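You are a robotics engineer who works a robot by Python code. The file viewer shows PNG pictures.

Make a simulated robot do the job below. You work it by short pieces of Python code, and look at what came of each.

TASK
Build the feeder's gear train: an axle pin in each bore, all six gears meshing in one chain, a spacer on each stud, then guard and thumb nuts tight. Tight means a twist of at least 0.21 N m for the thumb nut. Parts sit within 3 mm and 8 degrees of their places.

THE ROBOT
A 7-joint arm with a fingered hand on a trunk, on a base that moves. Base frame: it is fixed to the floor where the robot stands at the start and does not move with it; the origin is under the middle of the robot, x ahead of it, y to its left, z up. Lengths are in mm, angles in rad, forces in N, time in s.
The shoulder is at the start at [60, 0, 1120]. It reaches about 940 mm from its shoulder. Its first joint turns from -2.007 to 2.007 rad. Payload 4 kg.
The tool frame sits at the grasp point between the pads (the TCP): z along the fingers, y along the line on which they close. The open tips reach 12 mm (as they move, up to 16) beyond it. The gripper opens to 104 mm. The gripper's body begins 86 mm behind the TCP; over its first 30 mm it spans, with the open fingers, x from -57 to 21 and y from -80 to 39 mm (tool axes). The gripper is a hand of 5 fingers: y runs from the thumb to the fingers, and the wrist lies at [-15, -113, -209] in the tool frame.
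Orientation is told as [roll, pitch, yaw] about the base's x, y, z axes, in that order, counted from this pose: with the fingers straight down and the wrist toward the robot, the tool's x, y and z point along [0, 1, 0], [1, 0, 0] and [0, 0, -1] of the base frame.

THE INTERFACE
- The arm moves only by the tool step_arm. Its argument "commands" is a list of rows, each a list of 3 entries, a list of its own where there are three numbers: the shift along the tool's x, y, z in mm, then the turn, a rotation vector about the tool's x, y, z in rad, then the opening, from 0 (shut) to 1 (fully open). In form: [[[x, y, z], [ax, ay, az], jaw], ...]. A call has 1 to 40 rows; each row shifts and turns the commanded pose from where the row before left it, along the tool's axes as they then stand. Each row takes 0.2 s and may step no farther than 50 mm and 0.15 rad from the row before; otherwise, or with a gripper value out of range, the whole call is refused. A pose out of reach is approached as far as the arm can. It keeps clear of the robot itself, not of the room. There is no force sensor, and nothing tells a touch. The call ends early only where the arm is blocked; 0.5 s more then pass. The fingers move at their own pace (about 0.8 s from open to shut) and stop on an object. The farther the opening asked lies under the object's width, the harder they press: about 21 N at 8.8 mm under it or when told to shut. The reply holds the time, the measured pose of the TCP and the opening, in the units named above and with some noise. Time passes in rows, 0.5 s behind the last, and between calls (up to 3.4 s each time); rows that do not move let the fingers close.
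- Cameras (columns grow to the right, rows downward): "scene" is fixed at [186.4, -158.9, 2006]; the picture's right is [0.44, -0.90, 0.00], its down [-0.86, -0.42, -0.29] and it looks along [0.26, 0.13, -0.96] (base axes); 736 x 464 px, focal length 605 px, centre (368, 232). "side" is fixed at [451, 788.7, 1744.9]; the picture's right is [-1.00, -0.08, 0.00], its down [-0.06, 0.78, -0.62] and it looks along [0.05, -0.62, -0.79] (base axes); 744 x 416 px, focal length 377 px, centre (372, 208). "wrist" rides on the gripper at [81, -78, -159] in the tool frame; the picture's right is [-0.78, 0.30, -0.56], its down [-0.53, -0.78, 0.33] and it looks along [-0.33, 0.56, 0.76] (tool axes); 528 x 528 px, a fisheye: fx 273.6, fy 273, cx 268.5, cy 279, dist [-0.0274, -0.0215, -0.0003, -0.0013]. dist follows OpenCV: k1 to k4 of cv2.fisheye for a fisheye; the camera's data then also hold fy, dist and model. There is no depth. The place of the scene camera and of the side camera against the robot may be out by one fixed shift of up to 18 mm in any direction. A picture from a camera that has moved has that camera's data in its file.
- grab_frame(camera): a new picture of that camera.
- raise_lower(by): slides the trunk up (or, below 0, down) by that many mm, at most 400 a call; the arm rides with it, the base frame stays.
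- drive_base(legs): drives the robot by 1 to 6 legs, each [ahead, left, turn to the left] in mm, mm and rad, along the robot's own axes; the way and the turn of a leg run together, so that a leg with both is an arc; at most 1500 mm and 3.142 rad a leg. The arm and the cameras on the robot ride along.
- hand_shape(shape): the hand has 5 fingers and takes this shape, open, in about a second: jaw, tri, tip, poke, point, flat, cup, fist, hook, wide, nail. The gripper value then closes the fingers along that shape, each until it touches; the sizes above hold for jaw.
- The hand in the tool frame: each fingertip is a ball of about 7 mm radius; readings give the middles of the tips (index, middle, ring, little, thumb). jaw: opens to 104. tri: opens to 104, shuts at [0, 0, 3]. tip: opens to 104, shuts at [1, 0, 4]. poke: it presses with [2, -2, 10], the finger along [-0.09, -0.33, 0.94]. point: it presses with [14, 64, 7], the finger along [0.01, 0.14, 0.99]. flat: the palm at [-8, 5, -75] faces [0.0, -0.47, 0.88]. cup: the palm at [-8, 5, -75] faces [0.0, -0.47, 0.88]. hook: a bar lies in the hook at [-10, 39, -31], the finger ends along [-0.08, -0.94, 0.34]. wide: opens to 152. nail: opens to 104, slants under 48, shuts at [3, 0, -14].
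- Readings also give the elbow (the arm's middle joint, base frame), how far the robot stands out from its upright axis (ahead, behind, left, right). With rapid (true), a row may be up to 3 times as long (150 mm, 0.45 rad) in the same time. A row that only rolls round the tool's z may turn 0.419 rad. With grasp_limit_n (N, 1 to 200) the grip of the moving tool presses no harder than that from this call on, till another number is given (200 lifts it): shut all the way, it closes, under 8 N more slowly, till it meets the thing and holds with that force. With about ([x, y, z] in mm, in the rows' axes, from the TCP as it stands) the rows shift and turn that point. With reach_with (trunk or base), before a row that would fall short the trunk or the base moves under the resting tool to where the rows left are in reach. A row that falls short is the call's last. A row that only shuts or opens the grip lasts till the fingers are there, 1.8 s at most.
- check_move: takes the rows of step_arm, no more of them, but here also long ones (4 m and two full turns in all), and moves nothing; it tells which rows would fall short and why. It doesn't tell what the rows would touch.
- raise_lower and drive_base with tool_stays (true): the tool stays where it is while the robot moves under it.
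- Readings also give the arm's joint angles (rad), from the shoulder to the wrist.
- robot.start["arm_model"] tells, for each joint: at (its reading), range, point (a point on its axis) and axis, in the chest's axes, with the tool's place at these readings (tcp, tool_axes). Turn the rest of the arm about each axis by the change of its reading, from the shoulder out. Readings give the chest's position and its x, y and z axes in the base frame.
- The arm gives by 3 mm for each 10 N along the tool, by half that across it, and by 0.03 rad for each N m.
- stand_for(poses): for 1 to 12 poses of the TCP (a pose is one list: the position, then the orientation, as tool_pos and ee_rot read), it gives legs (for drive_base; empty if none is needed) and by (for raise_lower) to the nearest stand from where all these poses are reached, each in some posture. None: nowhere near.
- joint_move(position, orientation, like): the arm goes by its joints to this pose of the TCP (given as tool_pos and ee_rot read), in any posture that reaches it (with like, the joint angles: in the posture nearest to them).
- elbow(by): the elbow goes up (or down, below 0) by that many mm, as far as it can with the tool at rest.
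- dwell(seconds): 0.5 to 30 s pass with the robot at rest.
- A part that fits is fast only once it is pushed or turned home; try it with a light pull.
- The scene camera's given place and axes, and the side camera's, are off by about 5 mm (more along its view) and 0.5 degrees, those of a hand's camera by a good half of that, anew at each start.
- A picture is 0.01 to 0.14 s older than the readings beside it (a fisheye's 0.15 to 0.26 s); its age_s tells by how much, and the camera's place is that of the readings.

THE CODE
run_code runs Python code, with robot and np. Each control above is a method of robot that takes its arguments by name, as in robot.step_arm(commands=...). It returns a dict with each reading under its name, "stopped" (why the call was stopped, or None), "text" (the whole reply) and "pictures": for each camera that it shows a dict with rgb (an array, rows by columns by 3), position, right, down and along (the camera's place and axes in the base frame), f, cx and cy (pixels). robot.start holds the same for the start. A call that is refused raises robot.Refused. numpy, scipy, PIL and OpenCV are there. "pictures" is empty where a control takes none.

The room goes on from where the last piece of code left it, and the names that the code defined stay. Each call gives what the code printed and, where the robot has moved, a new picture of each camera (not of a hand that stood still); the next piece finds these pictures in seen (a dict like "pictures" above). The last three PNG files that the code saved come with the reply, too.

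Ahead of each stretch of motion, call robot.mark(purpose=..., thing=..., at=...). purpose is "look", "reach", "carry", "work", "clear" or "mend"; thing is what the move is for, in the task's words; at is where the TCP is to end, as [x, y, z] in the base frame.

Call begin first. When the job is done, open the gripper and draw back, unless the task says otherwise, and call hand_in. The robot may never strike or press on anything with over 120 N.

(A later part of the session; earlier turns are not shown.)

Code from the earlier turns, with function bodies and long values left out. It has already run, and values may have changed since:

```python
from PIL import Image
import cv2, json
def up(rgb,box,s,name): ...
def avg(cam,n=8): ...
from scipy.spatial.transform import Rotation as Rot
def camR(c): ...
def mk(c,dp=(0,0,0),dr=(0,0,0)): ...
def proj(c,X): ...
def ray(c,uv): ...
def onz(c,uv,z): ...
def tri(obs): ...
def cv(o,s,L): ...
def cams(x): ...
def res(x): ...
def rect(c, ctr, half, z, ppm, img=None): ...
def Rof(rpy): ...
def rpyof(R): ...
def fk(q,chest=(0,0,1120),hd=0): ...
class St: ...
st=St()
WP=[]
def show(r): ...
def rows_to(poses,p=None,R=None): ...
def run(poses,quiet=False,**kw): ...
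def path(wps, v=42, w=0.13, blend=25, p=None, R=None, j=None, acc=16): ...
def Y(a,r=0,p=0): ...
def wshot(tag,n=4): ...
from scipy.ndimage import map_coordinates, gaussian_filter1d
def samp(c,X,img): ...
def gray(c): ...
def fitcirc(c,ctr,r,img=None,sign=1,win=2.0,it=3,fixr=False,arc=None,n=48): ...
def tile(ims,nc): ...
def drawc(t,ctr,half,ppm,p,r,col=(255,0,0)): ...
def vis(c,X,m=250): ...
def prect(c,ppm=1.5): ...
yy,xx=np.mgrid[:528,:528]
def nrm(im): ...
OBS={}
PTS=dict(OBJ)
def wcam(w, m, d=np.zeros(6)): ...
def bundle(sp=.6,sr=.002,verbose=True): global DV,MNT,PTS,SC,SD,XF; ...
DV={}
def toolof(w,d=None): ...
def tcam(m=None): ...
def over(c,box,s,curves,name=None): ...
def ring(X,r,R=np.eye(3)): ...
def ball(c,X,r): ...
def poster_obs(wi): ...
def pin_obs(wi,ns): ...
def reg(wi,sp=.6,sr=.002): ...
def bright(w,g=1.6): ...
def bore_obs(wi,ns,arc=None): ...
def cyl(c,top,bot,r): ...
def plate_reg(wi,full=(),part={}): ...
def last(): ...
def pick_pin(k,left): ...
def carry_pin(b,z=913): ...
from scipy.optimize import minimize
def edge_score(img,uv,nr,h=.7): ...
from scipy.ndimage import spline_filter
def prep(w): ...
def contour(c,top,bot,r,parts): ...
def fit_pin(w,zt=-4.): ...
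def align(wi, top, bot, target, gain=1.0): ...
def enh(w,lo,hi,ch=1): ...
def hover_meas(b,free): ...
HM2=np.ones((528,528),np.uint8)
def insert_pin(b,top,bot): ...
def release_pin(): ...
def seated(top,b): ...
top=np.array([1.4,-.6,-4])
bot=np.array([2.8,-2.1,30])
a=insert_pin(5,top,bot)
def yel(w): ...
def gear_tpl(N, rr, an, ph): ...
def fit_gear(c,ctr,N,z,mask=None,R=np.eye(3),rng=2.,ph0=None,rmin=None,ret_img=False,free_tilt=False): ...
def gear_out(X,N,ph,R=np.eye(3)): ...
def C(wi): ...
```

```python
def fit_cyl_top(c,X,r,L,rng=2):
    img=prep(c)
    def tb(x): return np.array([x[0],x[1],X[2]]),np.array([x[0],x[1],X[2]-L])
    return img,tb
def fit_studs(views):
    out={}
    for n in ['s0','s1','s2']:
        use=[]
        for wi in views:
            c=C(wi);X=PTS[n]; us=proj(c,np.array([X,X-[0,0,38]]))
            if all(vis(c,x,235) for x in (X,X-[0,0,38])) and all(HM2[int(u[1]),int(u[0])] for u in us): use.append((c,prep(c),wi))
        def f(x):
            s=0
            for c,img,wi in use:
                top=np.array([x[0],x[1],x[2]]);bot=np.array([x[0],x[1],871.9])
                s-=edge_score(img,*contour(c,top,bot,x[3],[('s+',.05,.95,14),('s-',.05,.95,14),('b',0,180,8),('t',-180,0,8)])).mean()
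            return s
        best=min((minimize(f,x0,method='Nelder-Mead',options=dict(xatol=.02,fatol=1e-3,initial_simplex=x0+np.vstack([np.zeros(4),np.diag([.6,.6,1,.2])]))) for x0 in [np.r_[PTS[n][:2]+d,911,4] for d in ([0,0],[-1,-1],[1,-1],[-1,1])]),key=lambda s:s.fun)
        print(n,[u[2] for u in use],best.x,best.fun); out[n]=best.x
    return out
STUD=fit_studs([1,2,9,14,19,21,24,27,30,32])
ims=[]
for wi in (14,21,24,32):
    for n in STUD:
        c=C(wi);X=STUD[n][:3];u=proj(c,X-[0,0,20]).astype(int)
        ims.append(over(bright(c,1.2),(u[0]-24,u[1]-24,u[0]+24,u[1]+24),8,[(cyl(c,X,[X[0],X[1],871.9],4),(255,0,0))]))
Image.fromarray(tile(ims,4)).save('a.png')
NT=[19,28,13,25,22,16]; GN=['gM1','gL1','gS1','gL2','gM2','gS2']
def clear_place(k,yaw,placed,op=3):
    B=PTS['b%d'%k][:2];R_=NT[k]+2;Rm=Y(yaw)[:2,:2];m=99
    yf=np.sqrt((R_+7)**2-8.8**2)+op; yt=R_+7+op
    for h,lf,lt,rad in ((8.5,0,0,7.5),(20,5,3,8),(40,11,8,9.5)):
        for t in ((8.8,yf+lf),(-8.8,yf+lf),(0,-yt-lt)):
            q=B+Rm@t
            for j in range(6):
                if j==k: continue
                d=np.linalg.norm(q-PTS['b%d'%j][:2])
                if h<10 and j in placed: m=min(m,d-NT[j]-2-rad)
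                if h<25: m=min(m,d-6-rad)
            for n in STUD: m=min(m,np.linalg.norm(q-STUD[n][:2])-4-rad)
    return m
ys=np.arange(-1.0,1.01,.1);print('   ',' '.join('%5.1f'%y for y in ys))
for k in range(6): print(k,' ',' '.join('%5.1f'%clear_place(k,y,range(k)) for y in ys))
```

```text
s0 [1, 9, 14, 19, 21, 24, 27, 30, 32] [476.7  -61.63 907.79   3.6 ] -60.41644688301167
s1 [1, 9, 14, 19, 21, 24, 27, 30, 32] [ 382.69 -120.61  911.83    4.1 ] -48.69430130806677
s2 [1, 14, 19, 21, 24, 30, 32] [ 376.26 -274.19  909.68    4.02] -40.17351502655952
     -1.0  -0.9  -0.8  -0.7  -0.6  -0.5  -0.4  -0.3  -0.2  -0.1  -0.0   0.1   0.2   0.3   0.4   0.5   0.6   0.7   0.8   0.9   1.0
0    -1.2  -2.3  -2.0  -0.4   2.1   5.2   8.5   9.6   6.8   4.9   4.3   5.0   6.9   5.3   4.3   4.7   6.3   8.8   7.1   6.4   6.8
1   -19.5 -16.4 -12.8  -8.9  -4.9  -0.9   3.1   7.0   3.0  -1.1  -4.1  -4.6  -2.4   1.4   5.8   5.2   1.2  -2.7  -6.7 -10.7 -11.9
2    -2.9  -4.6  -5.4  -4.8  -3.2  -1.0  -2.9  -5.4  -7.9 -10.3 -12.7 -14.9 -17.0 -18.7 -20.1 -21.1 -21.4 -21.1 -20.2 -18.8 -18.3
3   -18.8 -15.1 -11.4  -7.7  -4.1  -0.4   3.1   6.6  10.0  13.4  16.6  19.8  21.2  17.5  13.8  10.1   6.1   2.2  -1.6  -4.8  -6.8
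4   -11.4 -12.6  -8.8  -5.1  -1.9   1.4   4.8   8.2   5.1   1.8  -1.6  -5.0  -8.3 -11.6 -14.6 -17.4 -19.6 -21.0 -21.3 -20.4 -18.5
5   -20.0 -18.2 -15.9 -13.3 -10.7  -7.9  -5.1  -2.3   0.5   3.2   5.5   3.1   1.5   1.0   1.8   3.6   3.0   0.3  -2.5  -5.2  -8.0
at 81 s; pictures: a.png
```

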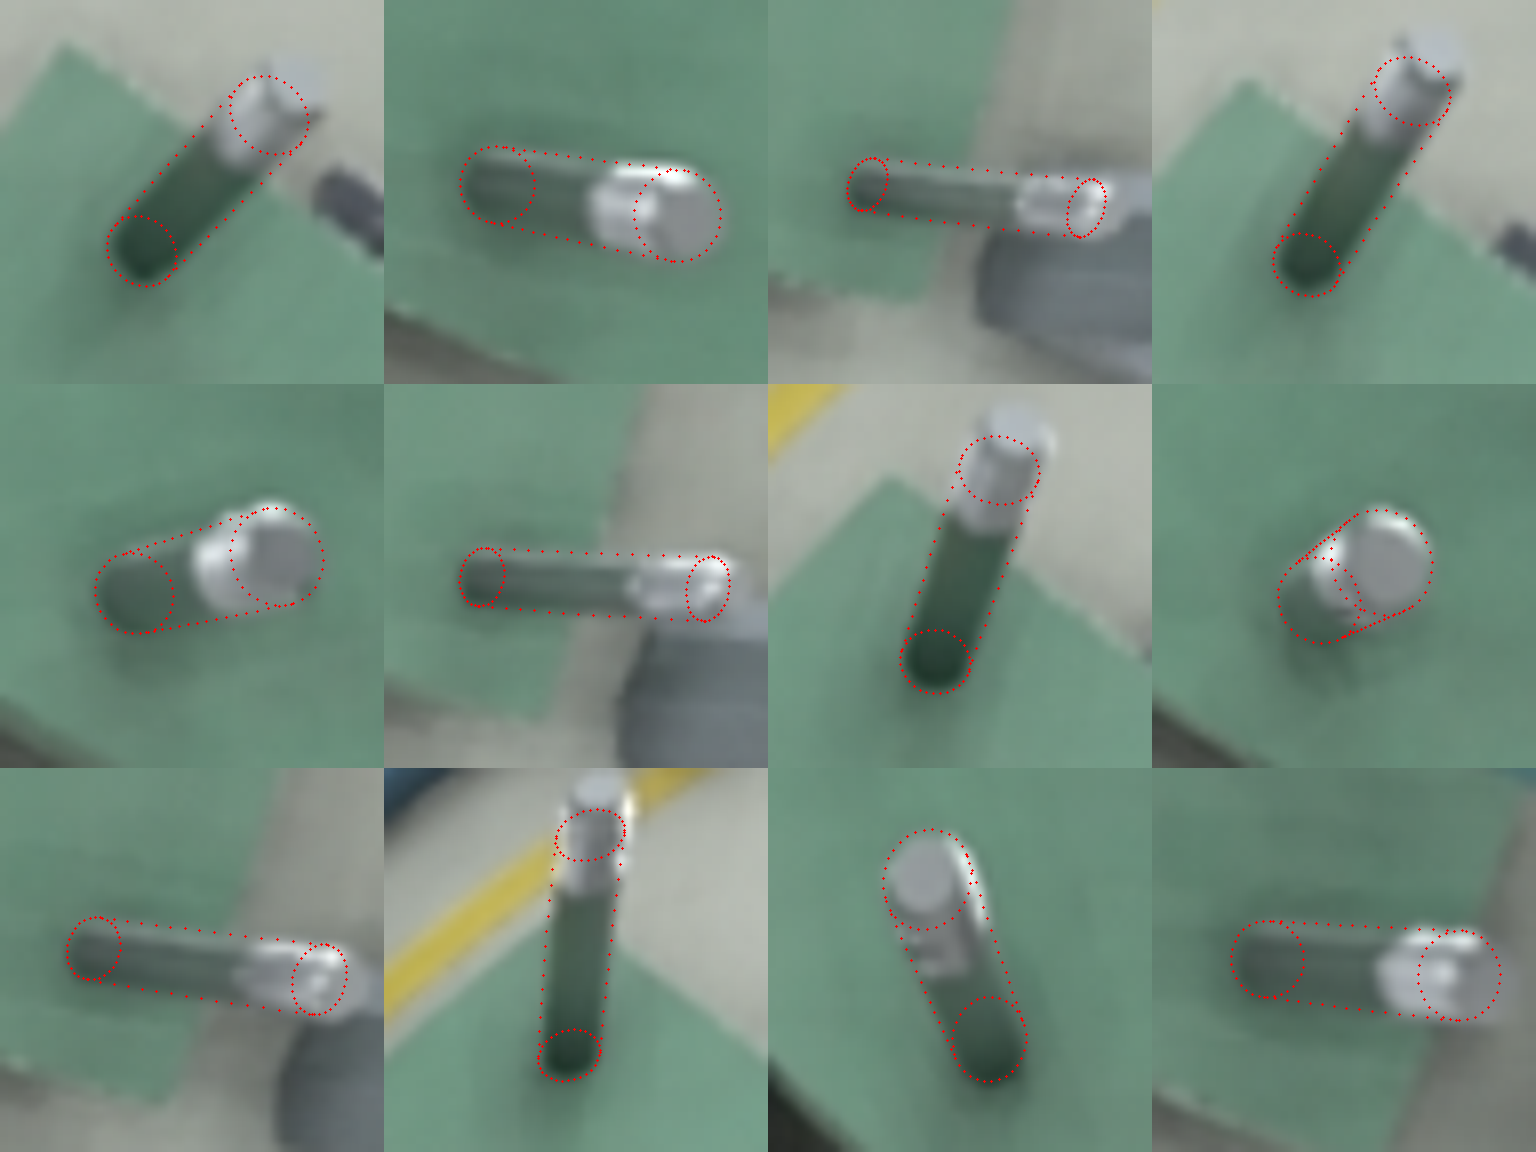

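```python
order=[2,1,0,3,4,5]
print('   ',' '.join('%5.1f'%y for y in ys))
for i,k in enumerate(order): print(k,' ',' '.join('%5.1f'%clear_place(k,y,order[:i]) for y in ys))
def chk(poses):
    r=robot.check_move(commands=rows_to(poses)); print(r['text'])
chk([(np.array([547,-334,900.]),Y(-.4),.4),(np.array([547,-334,863.]),Y(-.4),.4),(np.array([547,-334,930.]),Y(-.4),.4),(np.array([418,-152,930.]),Y(-.4),.4),(np.array([418,-152,885.]),Y(-.4),.4),(np.array([430,-130,980.]),Y(-.3),.4),(np.array([470,300,980.]),Y(.2),.4),(np.array([470,300,863.]),Y(.2),.4)])
```

```text
-1.0  -0.9  -0.8  -0.7  -0.6  -0.5  -0.4  -0.3  -0.2  -0.1  -0.0   0.1   0.2   0.3   0.4   0.5   0.6   0.7   0.8   0.9   1.0
2    -2.9  -4.6  -5.4  -4.8  -3.2  -1.0   1.7   4.5   7.4   9.8  11.3   8.4   5.6   2.9   0.6  -1.3  -2.4  -2.5  -1.7   0.0   0.7
1    -7.0  -3.1   1.1   5.4   9.7  13.9  12.3   7.5   3.0  -1.1  -4.1  -4.6  -2.4   1.4   0.1  -3.8  -7.8 -11.7 -15.7 -19.7 -20.9
0   -19.8 -20.8 -21.0 -20.3 -18.8 -16.7 -14.3 -11.5  -8.6  -5.6  -2.5   0.6   3.7   5.3   4.3   4.7   6.3   8.8   7.1   6.4   3.3
3   -18.8 -15.1 -11.4  -7.7  -4.1  -0.4   3.1   6.6  10.0  13.4  16.6  19.8  21.2  17.5  13.8  10.1   6.1   2.2  -1.6  -4.8  -6.8
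4   -11.4 -12.6  -8.8  -5.1  -1.9   1.4   4.8   8.2   5.1   1.8  -1.6  -5.0  -8.3 -11.6 -14.6 -17.4 -19.6 -21.0 -21.3 -20.4 -18.5
5   -20.0 -18.2 -15.9 -13.3 -10.7  -7.9  -5.1  -2.3   0.5   3.2   5.5   3.1   1.5   1.0   1.8   3.6   3.0   0.3  -2.5  -5.2  -8.0
every row is in reach
fingertips at the last pose, as now bent (base frame): [[480.0, 312.0, 860.0], [484.0, 295.0, 860.0], [465.0, 275.0, 923.0], [467.0, 263.0, 928.0], [451.0, 298.0, 861.0]]
at 81 s; pictures: scene, wrist, side
```

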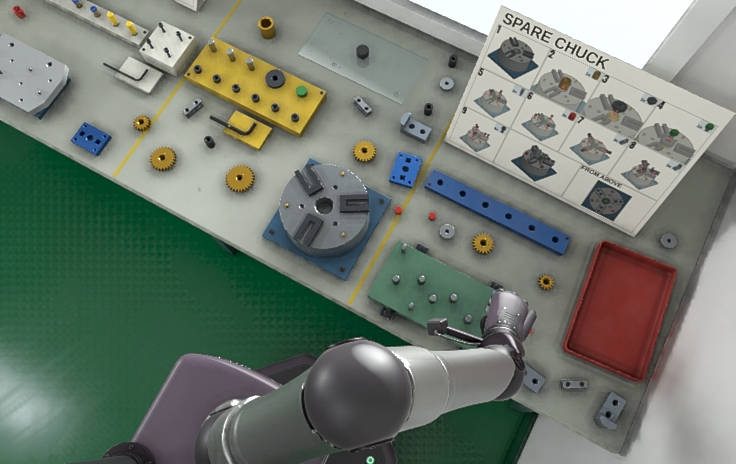

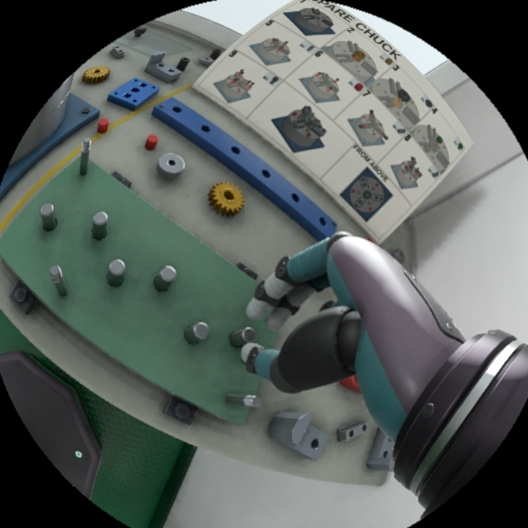

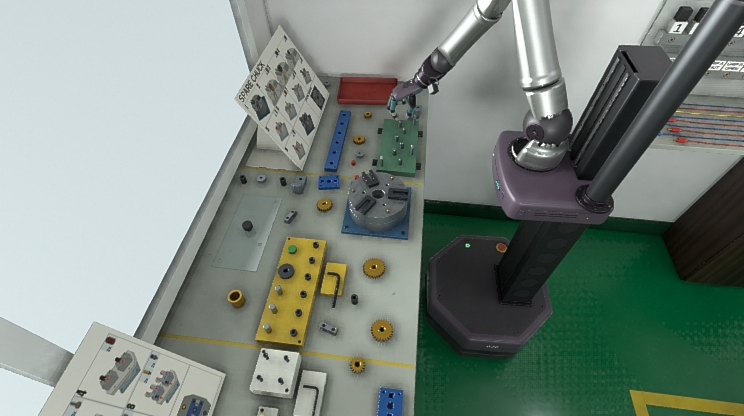

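```python
ZG=862.4
def handmask(tips,grow=0):
    m=np.ones((528,528),np.uint8); tc=tcam()
    cv2.fillPoly(m,[np.array([(335,225),(375,235),(470,320),(528,320),(528,528),(390,528),(385,440),(345,385),(290,392),(268,360),(290,320),(318,305),(320,250)])],0)
    T=np.array(tips,float)+TOFF
    for t,q in ((T[0],(340,250)),(T[1],(345,270)),(T[4],(330,350))):
        u=proj(tc,t); cv2.circle(m,(int(u[0]),int(u[1])),13+grow,0,-1)
        if q[1]<300:
            u2=proj(tc,t+[0,13,-38]); cv2.line(m,(int(u[0]),int(u[1])),(int(u2[0]),int(u2[1])),0,28+grow); cv2.line(m,(int(u2[0]),int(u2[1])),q,0,34)
        else:
            u2=proj(tc,t+[0,-6,-35]); cv2.line(m,(int(u[0]),int(u[1])),(int(u2[0]),int(u2[1])),0,30+grow); cv2.line(m,(int(u2[0]),int(u2[1])),q,0,52)
    m[np.hypot(xx-268,yy-279)>274]=0
    return m
TOFF=np.array([2.3,-2.5,0.]); COFF=np.array([-1.8,.3,.9])  # tool - command
GC=np.array([-.3,.7,0])
def shot(tag,n=4):
    w=wshot(tag,n); wi=last(); w['mask']=handmask(w['read']['fingertips']); DV[wi]=np.zeros(6)
    try: poster_obs(wi)
    except Exception as e: print('poster',e)
    if sum(k[0]==wi for k in OBS)>=8: reg(wi)
    else:
        for k in [k for k in OBS if k[0]==wi]: del OBS[k]
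        p,R=toolof(w); print(wi,tag,'unregistered; tool',p,rpyof(R)*1000,'-cmd',p-st.p)
    return wi
def cmd_for(X,R,local): return np.array(X)-R@(np.array(local)+TOFF)-COFF
def look_gear(wi,n,N,z=ZG,rng=2.):
    c=C(wi); X,ph,s=fit_gear(c,PTS[n],N,z,mask=WP[wi]['mask'],rng=rng); print(n,X,'phase',round(ph*N,2),'score',round(s,3))
    u=proj(c,X).astype(int); h=55
    return X,ph,over(bright(c,1.2),(u[0]-h,u[1]-h,u[0]+h,u[1]+h),6,[(proj(c,gear_out(X,N,ph)),(255,0,0))])
PTS['gS1']=np.array([545.7,-331.6,ZG]);PTS['gM1']=np.array([564.2,-193.3,ZG]);PTS['gM2']=np.array([638.9,102.4,ZG])
Rg=Y(-.03); g=cmd_for(PTS['gS1'],Rg,GC)
robot.mark(purpose='reach',thing='gear (13 teeth)',at=[float(x) for x in g])
run(path([(st.p+[15,-5,14],None,.25),(g+[-8,4,55],Rg,.42),(g+[0,0,28],Rg,.42)],blend=10,acc=12))
wi=shot('hov_g13'); X,ph,a=look_gear(wi,'gS1',13)
p_,R_=toolof(WP[wi],DV[wi]); e=X-(p_+R_@(GC+TOFF)); print(e)
Image.fromarray(a).save('a.png'); Image.fromarray(WP[wi]['rgb']*WP[wi]['mask'][...,None]//2+WP[wi]['rgb']//2).save('b.png')
```

```text
t 84.1 pos [545.5, -332.2, 890.9] rot [-0.001, 0.003, -0.03] w 41.6 stop None | cmd [ 549.24 -333.95  889.5 ] [0.0, 0.0, -0.03]
   tips [[8.2, 28.9, 4.4], [-7.9, 28.3, 4.4], [-25.1, -7.2, -56.0], [-36.4, -7.8, -62.5], [-0.3, -29.1, 2.8]] q [0.641, 0.852, -0.154, 1.525, 1.187, 0.545, -1.669] chest [1.6, -0.9, 1120.1]
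33 hov_g13 n 34 tool [ 545.84 -333.78  890.24] [ -3.28   4.81 -31.59] -cmd [-3.4   0.18  0.74] d [ 0.22 -0.26 -0.56] [ 0.32  1.54 -1.22] rms 0.05
gS1 [ 545.79 -331.42  862.4 ] phase 4.58 score 0.884
[  1.68   0.3  -27.84]
at 84 s; pictures: scene, wrist, side, a.png, b.png
```

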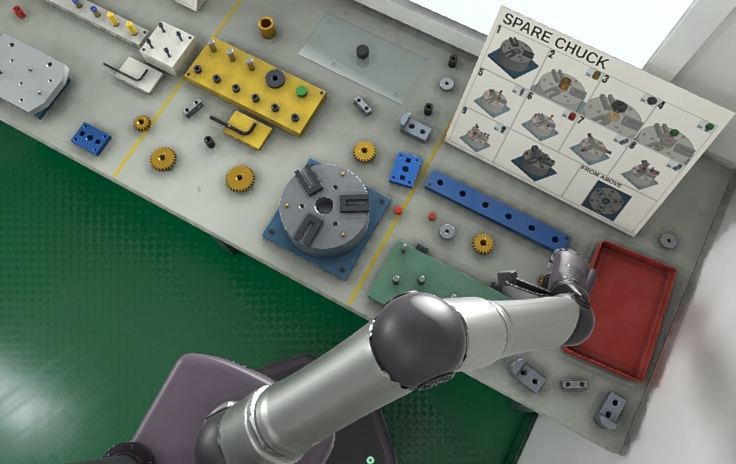

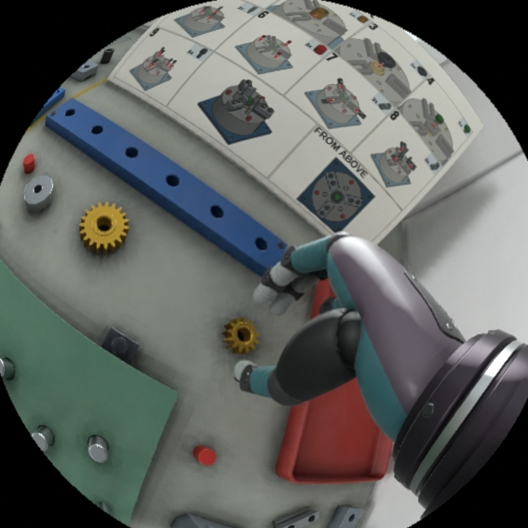

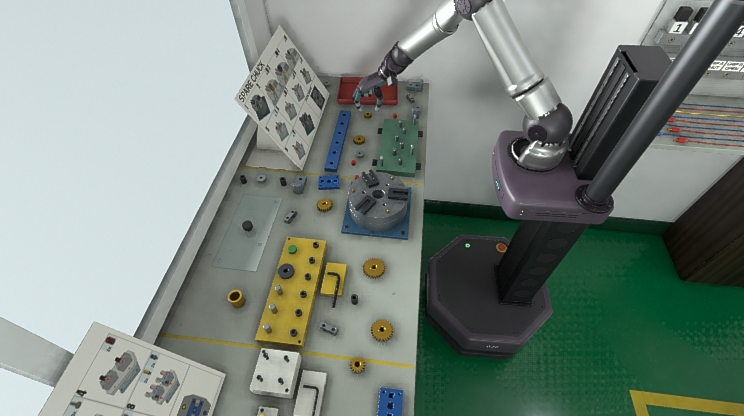

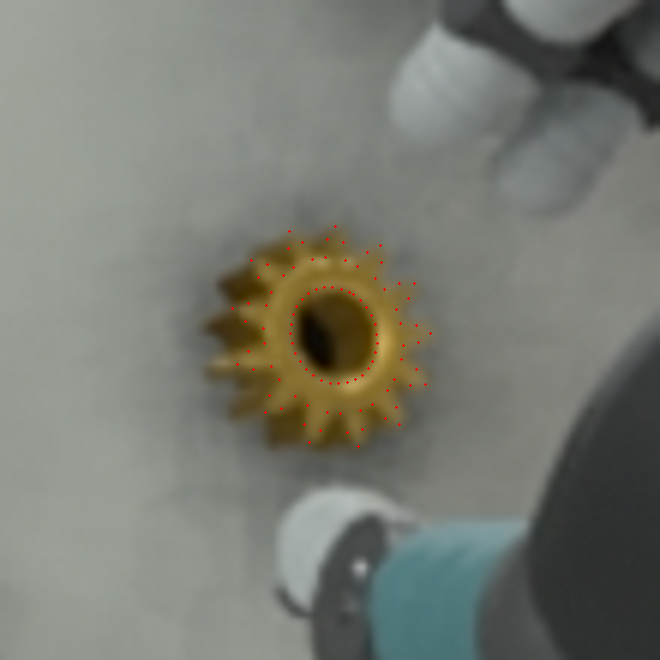

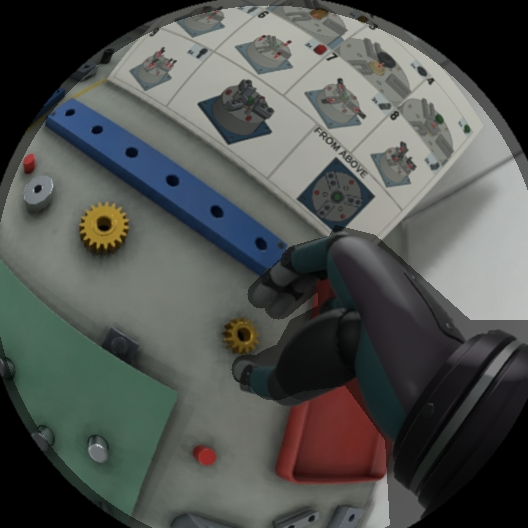

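```python
def grab_gear(e,op,F=8,dz=.5):
    t=st.p+e+[0,0,dz]
    ps=path([(t+[0,0,12],None,op),(t,None,op)],v=10,acc=6,blend=4)
    run(ps+[(t,st.R,0)],grasp_limit_n=F)
def held_gear(wi,N,z,free=False):
    c=tcam(); c['f32']=WP[wi]['f32']; c['rgb']=WP[wi]['rgb']
    o=fit_gear(c,(GC+TOFF)[:2],N,z,mask=WP[wi]['mask'],free_tilt=free); X,ph,s=o[:3]; print('held',X,'phase',round(ph*N,2),'score',round(s,3),o[3:] )
    u=proj(c,X).astype(int); h=55
    return X,ph,over(bright(c,1.2),(u[0]-h,u[1]-h,u[0]+h,u[1]+h),6,[(proj(c,gear_out(X,N,ph)),(255,0,0))])
grab_gear(e,.38)
wi=shot('grip_g13'); p_,R_=toolof(WP[wi],DV[wi]); zt=p_[2]-ZG; print('top in tool z',zt)
X,ph,a=held_gear(wi,13,zt); held_gear(wi,13,zt,True)
Image.fromarray(a).save('a.png')
```

```text
t 86.8 pos [548.6, -332.6, 864.7] rot [-0.001, 0.003, -0.03] w 21.7 stop None | cmd [ 550.92 -333.65  862.16] [0.0, 0.0, -0.03]
   tips [[8.7, 16.8, 3.9], [-8.6, 19.3, 4.3], [-24.7, -6.6, -60.5], [-35.7, -6.6, -67.0], [1.6, -19.1, 2.5]] q [0.667, 0.908, -0.11, 1.513, 1.23, 0.503, -1.737] chest [1.6, -1.0, 1120.1]
34 grip_g13 n 30 tool [ 548.19 -332.64  863.09] [ -2.71   3.45 -30.15] -cmd [-2.73  1.01  0.93] d [0.03 0.49 0.13] [ 0.91 -0.88  0.2 ] rms 0.05
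top in tool z 0.6857311636887289
held [-0.1  -2.61  0.69] phase 4.07 score 0.844 ()
held [-0.2  -2.64  0.69] phase 4.26 score 0.849 (array([ 0.04, -0.08]),)
at 87 s; pictures: scene, wrist, side, a.png
```

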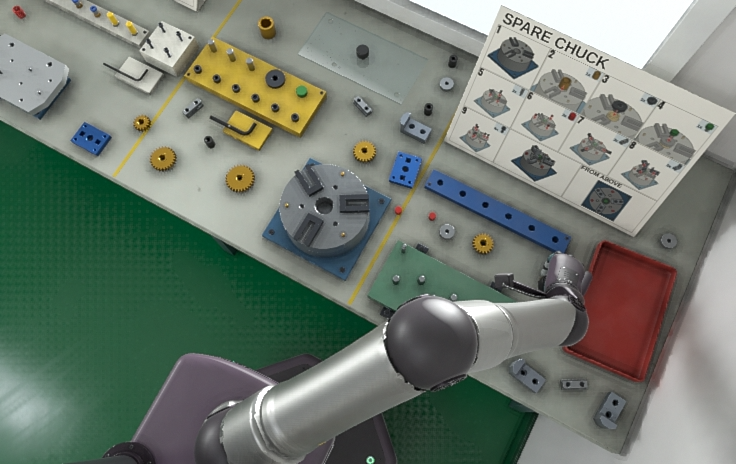

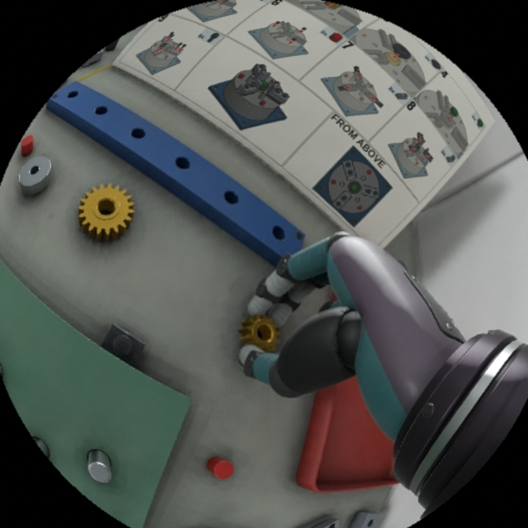

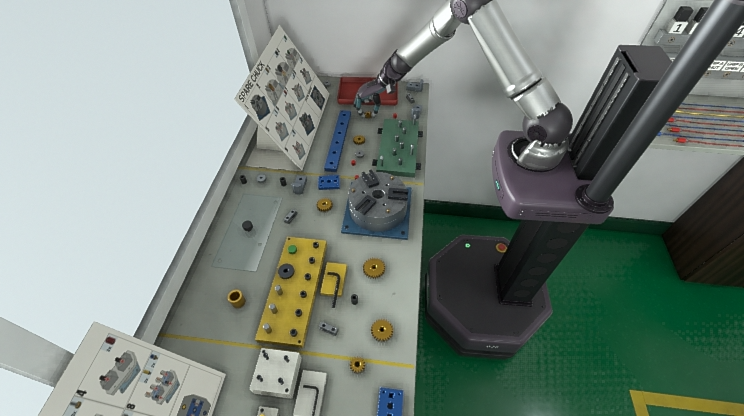

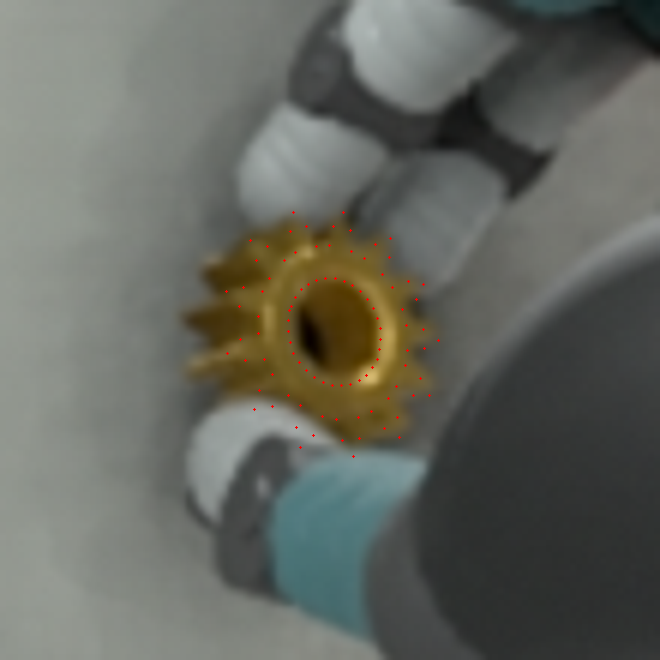

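```python
for i in range(6): PTS['q%d'%i]=PTS['b%d'%i]+[0,0,21.2]
def pintop_obs(wi,mask=None,skip=()):
    c=C(wi); img=prep(c); m=WP[wi].get('mask',HM2) if mask is None else mask
    for i in range(6):
        if i in skip: continue
        X=PTS['q%d'%i]
        if not vis(c,X,232): continue
        u=proj(c,ring(X,7)).astype(int)
        if (u<1).any() or (u>526).any() or not m[u[:,1],u[:,0]].all(): continue
        def f(x):
            t=X+[x[0],x[1],0]; return -edge_score(img,*contour(c,t,t-[0,0,21],5.9,[('t',-180,180,32),('s+',.1,.9,5),('s-',.1,.9,5)])).mean()
        g=[(f([a,b]),a,b) for a in np.arange(-2,2.1,.5) for b in np.arange(-2,2.1,.5)]; x0=np.array(min(g)[1:])
        s=minimize(f,x0,method='Nelder-Mead',options=dict(xatol=.02,fatol=1e-3,initial_simplex=x0+np.array([[0,0],[.3,0],[0,.3]])))
        OBS[wi,'q%d'%i]=(proj(c,X+np.r_[s.x,0]),.3); print('  q',i,s.x,end='')
    print()
def carry_gear(k,yaw,X,via=None,zc=945,h=8):
    B=PTS['b%d'%k]; Rp=Y(yaw); t=B+[0,0,22+h+12]-Rp@X-COFF+[.6,0,0]; g=st.p.copy()
    robot.mark(purpose='carry',thing='gear (%d teeth)'%NT[k],at=[float(t[0]),float(t[1]),884.])
    d=t-g;d[2]=0;d/=np.linalg.norm(d)
    wps=[(g+[0,0,35],None,0)]+(via if via else [(np.r_[g[:2]+d[:2]*25,zc],None,0),(np.r_[t[:2]-d[:2]*20,zc],Rp,0)])+[(t+[0,0,14],Rp,0),(t,Rp,0)]
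    ps=path(wps,blend=14,acc=11); r=robot.check_move(commands=rows_to(ps)) if len(ps)<=40 else None
    if r and 'every row' not in r['text']: print(r['text']); return None
    run(ps)
    wi=shot('hov_b%d'%k); pintop_obs(wi,skip=(k,)); reg(wi); return wi
Xg=X
wi=carry_gear(2,-.03,Xg); Xh,ph,a=held_gear(wi,13,Xg[2]); held_gear(wi,13,Xg[2],True)
p_,R_=toolof(WP[wi],DV[wi]); print('err',PTS['b2']-(p_+R_@Xh))
c=C(wi); b=over(bright(c,1.2),(120,240,330,420),5,[(cyl(c,PTS['q%d'%i],PTS['b%d'%i],6),(255,0,0)) for i in range(6)],'b.png'); Image.fromarray(a).save('a.png')
```

```text
t 89.6 pos [416.7, -149.2, 915.5] rot [-0.004, 0.003, -0.027] w 23.6 stop None | cmd [ 421.04 -150.64  913.65] [0.0, 0.0, -0.03]
   tips [[8.2, 17.2, 3.2], [-9.2, 18.0, 4.0], [-25.7, -3.8, -65.4], [-37.1, -5.3, -70.1], [0.6, -18.0, 2.1]] q [0.565, 0.41, -0.019, 2.285, 1.92, 0.346, -2.396] chest [1.0, -0.3, 1119.9]
35 hov_b2 n 45 tool [ 417.2  -149.74  915.81] [ -3.58   4.95 -29.06] -cmd [-3.84  0.9   2.16] d [-0.01  0.33 -0.4 ] [1.43 0.89 0.24] rms 0.05
  q 0 [0.11 0.35]  q 1 [ 0.41 -0.11]
35 hov_b2 n 47 tool [ 417.11 -149.9   915.65] [ -3.56   4.51 -28.58] -cmd [-3.93  0.74  2.  ] d [-0.21  0.14 -0.59] [1.44 0.45 0.72] rms 0.07
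held [ 4.67 -7.32  0.69] phase 2.91 score 0.946 ()
held [ 7.51 -5.45  0.69] phase 5.84 score 0.921 (array([-0.1 ,  0.33]),)
err [  6.1   -5.33 -43.12]
at 90 s; pictures: scene, wrist, side, b.png, a.png
```

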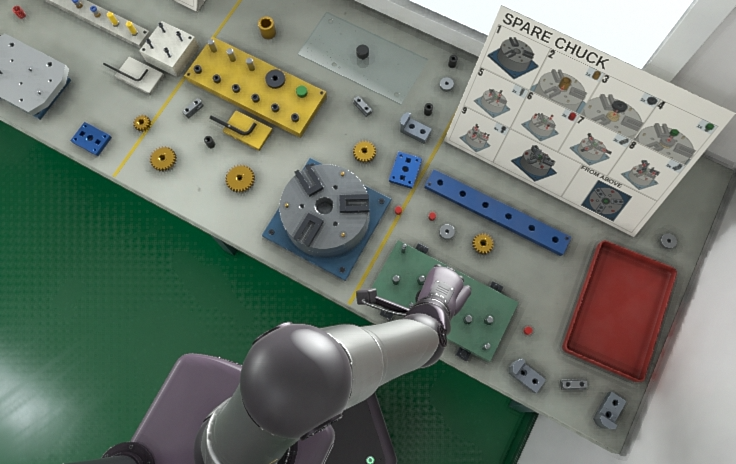

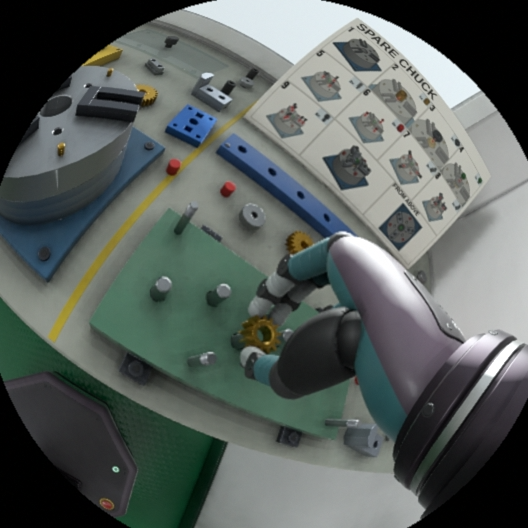

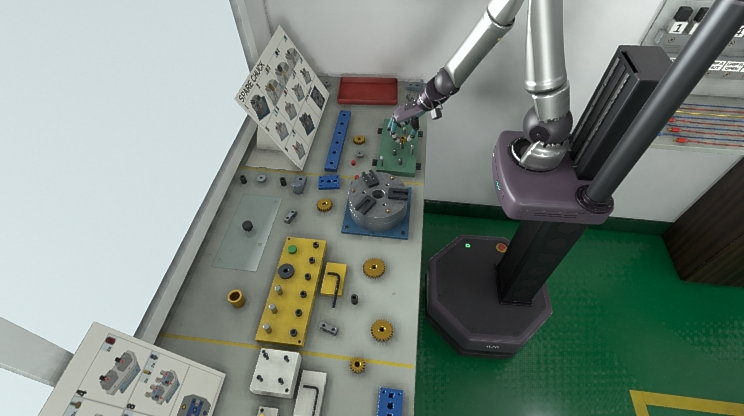

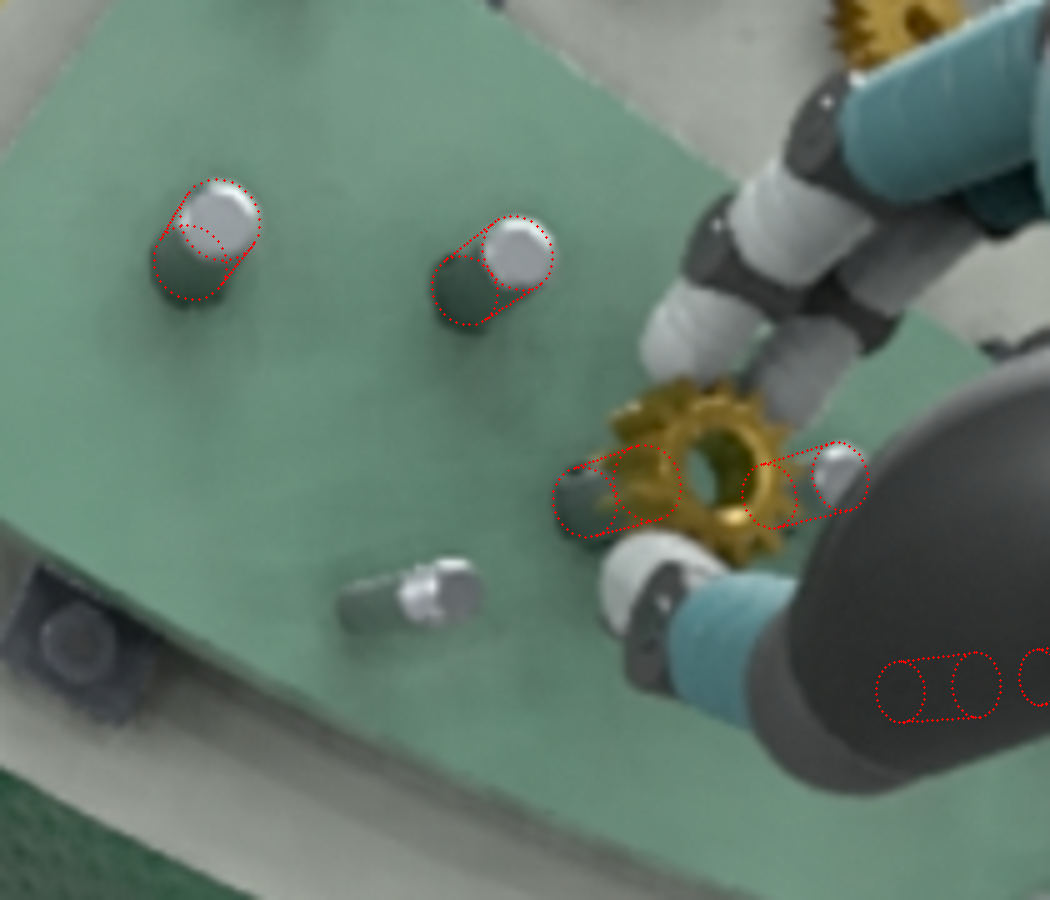

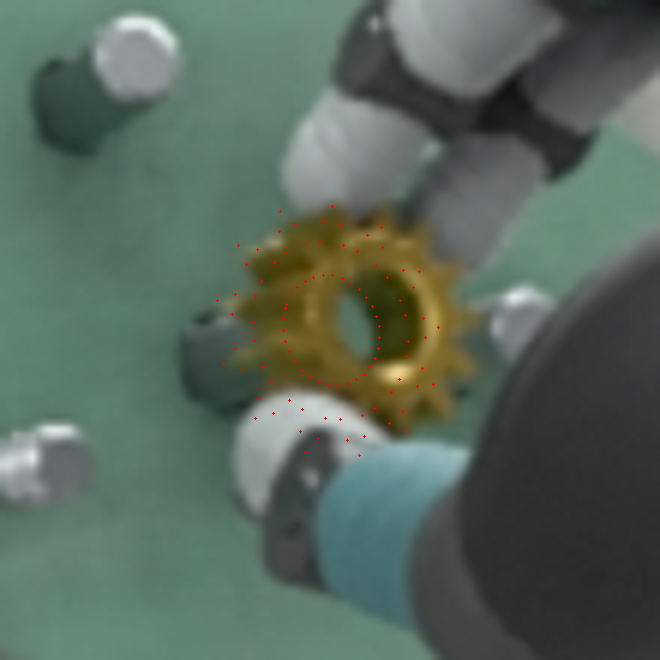

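```python
def ymask(w):
    f=w['f32']; s=(f[...,0]-f[...,2]); t=(f[...,0]-0.85*f[...,1])
    y=s/(f[...,0]+f[...,2]+25)
    return np.clip((y-.02)/.30,0,1)
def gear_poly(N,ph):
    a=ph+2*np.pi*np.arange(N)[:,None]/N
    r_=np.array([N-2.5,N-.5,N+1,N+2,N+2,N+1,N-.5,N-2.5]);h=np.array([-1.55,-1.35,-.85,-.3,.3,.85,1.35,1.55])
    return np.stack([r_*np.cos(a+h/r_),r_*np.sin(a+h/r_),0*a+0*r_],-1).reshape(-1,3)
AB=np.arange(32)*2*np.pi/32; BORE=np.stack([np.cos(AB),np.sin(AB),0*AB],-1)
def gear_sil(c,X,N,ph,T,R,box,ss=4,down=-1,rb=6.4):
    W_=(box[2]-box[0])*ss;H_=(box[3]-box[1])*ss; im=np.zeros((H_,W_),np.uint8); P_=gear_poly(N,ph)
    cvt=lambda L:np.round(((proj(c,X+L@R.T)-box[:2])*ss-.5)*16).astype(np.int32)
    a=cvt(P_);b=cvt(P_+[0,0,down*T])
    for t in np.linspace(0,1,13): cv2.fillPoly(im,[np.round(a+(b-a)*t).astype(np.int32)],255,cv2.LINE_8,4)
    h1=np.zeros_like(im);h2=np.zeros_like(im)
    cv2.fillPoly(h1,[cvt(BORE*rb-[0,0,down*.5])],255,cv2.LINE_8,4);cv2.fillPoly(h2,[cvt(BORE*rb+[0,0,down*T])],255,cv2.LINE_8,4)
    im[(h1&h2)>0]=0
    return cv2.GaussianBlur(cv2.resize(im.astype(np.float32)/255,(W_//ss,H_//ss),interpolation=cv2.INTER_AREA),(0,0),.7)
def sil_fit(c,X0,N,ph0,T=12.,mask=None,free='',down=-1,excl=None):
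    X0=np.array(X0,float); u=proj(c,np.vstack([ring(X0,N+7),ring(X0+[0,0,down*T],N+7)]))
    box=np.array([max(0,u[:,0].min()),max(0,u[:,1].min()),min(528,u[:,0].max()),min(528,u[:,1].max())]).astype(int)
    sl=np.s_[box[1]:box[3],box[0]:box[2]]; y=ymask(c)[sl]; m=np.ones_like(y) if mask is None else mask[sl].astype(float)
    if excl is not None: m=m*(1-excl[sl])
    def unp(x):
        X=X0+[x[0],x[1],0];i=3;R=np.eye(3);T_=T
        if 'z' in free: d=X-c['position']; X=X+d/abs(d[2])*x[i]*1.5;i+=1
        if 't' in free: R=Rot.from_rotvec([x[i]*.04,x[i+1]*.04,0]).as_matrix();i+=2
        if 'T' in free: T_=T+x[i]
        return X,x[2]/N,T_,R
    def r(x):
        X,ph,T_,R=unp(x); return ((gear_sil(c,X,N,ph,T_,R,box,down=down)-y)*m).ravel()
    n=3+('z' in free)+2*('t' in free)+('T' in free)
    phs=[ph0*N] if ph0 is not None else np.arange(0,6.28,.785)
    x=min((np.r_[0,0,p,np.zeros(n-3)] for p in phs),key=lambda x:np.sum(r(x)**2))
    for it in range(8):
        r0=r(x);J=np.array([(r(x+e)-r(x-e))/.5 for e in np.eye(n)*.25]).T; w=1/np.sqrt(1+(r0/.3)**2)
        dx=-np.linalg.solve((J*w[:,None]).T@J+np.eye(n)*.3,(J*w[:,None]).T@r0); x=x+np.clip(dx,-1,1)
        if np.abs(dx).max()<.01: break
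    X,ph,T_,R=unp(x); rr=r(x).reshape(y.shape)
    vis_=np.clip(np.stack([y*(.4+.6*m),gear_sil(c,X,N,ph,T_,R,box,down=down),1-m],-1)*255,0,255).astype(np.uint8)
    return dict(X=X,ph=ph%(2*np.pi/N),T=T_,R=R,tilt=Rot.from_matrix(R).as_rotvec()[:2],rms=np.sqrt((rr**2).sum()/m.sum()),im=cv2.resize(vis_,(500,500),interpolation=cv2.INTER_CUBIC))
def pr(o,N): print('X',o['X'],'ph',round(o['ph']*N,2),'T',round(o['T'],1),'tilt',np.round(o['tilt']*57.3,1),'rms',round(o['rms'],3))
ims=[]
for wi in (1,21,24,27,32,34):
    o=sil_fit(C(wi),PTS['gM1'],19,4/19,free='T',mask=HM2);pr(o,19)
ims.append(o['im'])
def tcw(wi):
    c=tcam(); c['f32']=WP[wi]['f32']; c['rgb']=WP[wi]['rgb']; return c
for wi in (34,35):
    for fr in ('','T','t','z'):
        o=sil_fit(tcw(wi),Xg,13,4.07/13,mask=WP[wi]['mask'],down=1,free=fr);print(wi,fr,end=' ');pr(o,13)
    ims.append(o['im'])
Image.fromarray(np.hstack(ims)).save('a.png')
```

```text
X [ 565.62 -193.06  862.4 ] ph 3.93 T 14.0 tilt [0. 0.] rms 0.102
X [ 565.39 -194.6   862.4 ] ph 4.39 T 12.0 tilt [0. 0.] rms 0.045
X [ 565.09 -194.19  862.4 ] ph 4.11 T 11.9 tilt [0. 0.] rms 0.055
X [ 565.24 -193.63  862.4 ] ph 4.0 T 11.9 tilt [0. 0.] rms 0.066
X [ 565.58 -193.86  862.4 ] ph 3.99 T 12.0 tilt [0. 0.] rms 0.066
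X [ 565.13 -192.81  862.4 ] ph 3.97 T 14.5 tilt [0. 0.] rms 0.078
34  X [-0.71 -3.33  0.69] ph 4.49 T 12.0 tilt [0. 0.] rms 0.148
34 T X [-2.13 -0.86  0.69] ph 3.79 T 16.6 tilt [0. 0.] rms 0.066
34 t X [-1.21 -2.54  0.69] ph 4.32 T 12.0 tilt [7.2 7. ] rms 0.057
34 z X [-0.14 -3.82 -0.51] ph 4.43 T 12.0 tilt [0. 0.] rms 0.149
35  X [-1.35 -2.84  0.69] ph 3.35 T 12.0 tilt [0. 0.] rms 0.059
35 T X [-1.13 -2.96  0.69] ph 3.16 T 11.2 tilt [0. 0.] rms 0.051
35 t X [-1.17 -2.69  0.69] ph 3.4 T 12.0 tilt [ 0.  -2.7] rms 0.053
35 z X [-2.07 -1.9   2.46] ph 3.19 T 12.0 tilt [0. 0.] rms 0.059
at 90 s; pictures: a.png
```

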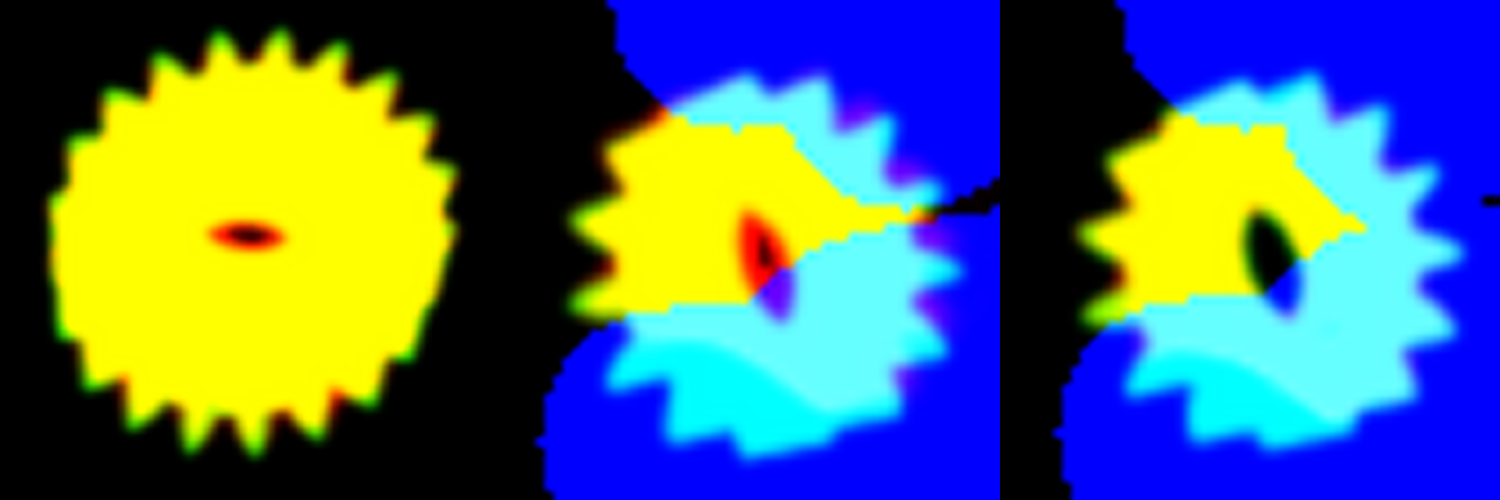

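```python
def thumbmask(wi):
    w=WP[wi]; m=np.zeros((528,528),np.uint8); tc=tcam()
    cv2.fillPoly(m,[np.array([(335,225),(375,235),(470,320),(528,320),(528,528),(390,528),(385,440),(345,385),(290,392),(268,360),(290,320),(318,305),(320,250)])],1)
    t=np.array(w['read']['fingertips'][4])+TOFF; u=proj(tc,t);u2=proj(tc,t+[0,-6,-35])
    cv2.line(m,(int(u[0]),int(u[1])),(int(u2[0]),int(u2[1])),1,28); cv2.line(m,(int(u2[0]),int(u2[1])),(330,350),1,52)
    ny=cv2.dilate((ymask(w)<.5).astype(np.uint8),np.ones((3,3)))
    out=(1-(m&ny)).astype(np.uint8); out[np.hypot(xx-268,yy-279)>274]=0
    return out
ims=[]
for fr in ('','T','z','t'):
    o=sil_fit(tcw(35),Xg+[0,0,-.7],13,3.3/13,mask=thumbmask(35),down=1,free=fr);print(fr,end=' ');pr(o,13); print('    bottom',o['X']+o['R']@[0,0,o['T']]); ims.append(o['im'])
Image.fromarray(np.hstack([ims[0],ims[3]])).save('a.png')
```

```text
X [-1.01 -3.2  -0.01] ph 3.13 T 12.0 tilt [0. 0.] rms 0.084
    bottom [-1.01 -3.2  11.99]
T X [-0.8  -3.4  -0.01] ph 3.14 T 11.1 tilt [0. 0.] rms 0.078
    bottom [-0.8  -3.4  11.08]
z X [-3.31 -0.68  5.09] ph 3.16 T 12.0 tilt [0. 0.] rms 0.07
    bottom [-3.31 -0.68 17.09]
t X [-0.91 -3.2  -0.01] ph 3.16 T 12.0 tilt [-0.7 -1.7] rms 0.083
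    bottom [-1.27 -3.05 11.98]
at 90 s; pictures: a.png
```

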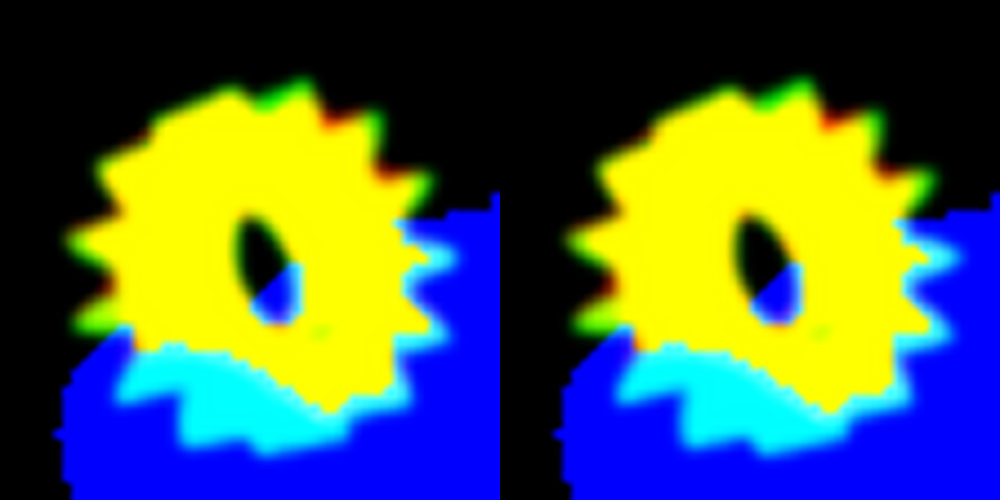

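```python
def gear_poly(N,ph):
    a=ph+2*np.pi*np.arange(N)[:,None]/N
    r_=np.array([N-2.4,N-.5,N+.8,N+1.7,N+1.7,N+.8,N-.5,N-2.4]);h=np.array([-1.6,-1.3,-.8,-.25,.25,.8,1.3,1.6])
    return np.stack([r_*np.cos(a+h/r_),r_*np.sin(a+h/r_),0*a+0*r_],-1).reshape(-1,3)
o=sil_fit(tcw(35),Xg+[0,0,-.7],13,3.3/13,mask=thumbmask(35),down=1);pr(o,13)
bot=np.array([-.8,-2.7,12.]); B=PTS['b2']
t,Rn=align(35,bot-[0,0,12],bot,B,0); print(t)
r=run(path([(t+[0,0,25],Rn,0),(t+[0,0,16.5],Rn,0)],v=4.5,acc=4,blend=2))
wi=shot('on_b2'); pintop_obs(wi,skip=(2,)); c=reg(wi)
over(bright(c,1.2),(200,280,320,390),7,[(proj(c,ring(PTS['q2'],6)),(255,0,0))],'a.png')
```

```text
X [-0.87 -3.04 -0.01] ph 3.13 T 12.0 tilt [0. 0.] rms 0.069
[ 422.74 -150.33  881.85]
t 90.8 pos [419.0, -149.3, 899.1] rot [-0.002, 0.003, -0.032] w 23.6 stop None | cmd [ 422.74 -150.33  898.35] [0.0, 0.0, -0.03]
   tips [[8.2, 17.2, 3.2], [-9.2, 18.0, 4.0], [-25.7, -3.8, -65.4], [-37.1, -5.3, -70.1], [0.6, -18.0, 2.1]] q [0.527, 0.468, -0.056, 2.278, 2.039, 0.379, -2.508] chest [1.1, -0.3, 1119.9]
36 on_b2 n 45 tool [ 419.95 -149.06  900.71] [ -3.55   3.8  -30.91] -cmd [-2.79  1.27  2.36] d [-0.09  0.06  0.22] [-0.98 -1.05 -0.19] rms 0.05
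  q 0 [0.25 0.74]  q 1 [0.76 0.27]
36 on_b2 n 47 tool [ 419.7  -149.53  900.55] [ -3.39   3.29 -29.54] -cmd [-3.04  0.8   2.2 ] d [-0.53 -0.54  0.03] [-0.84 -1.56  1.18] rms 0.09
at 91 s; pictures: scene, wrist, side, a.png
```

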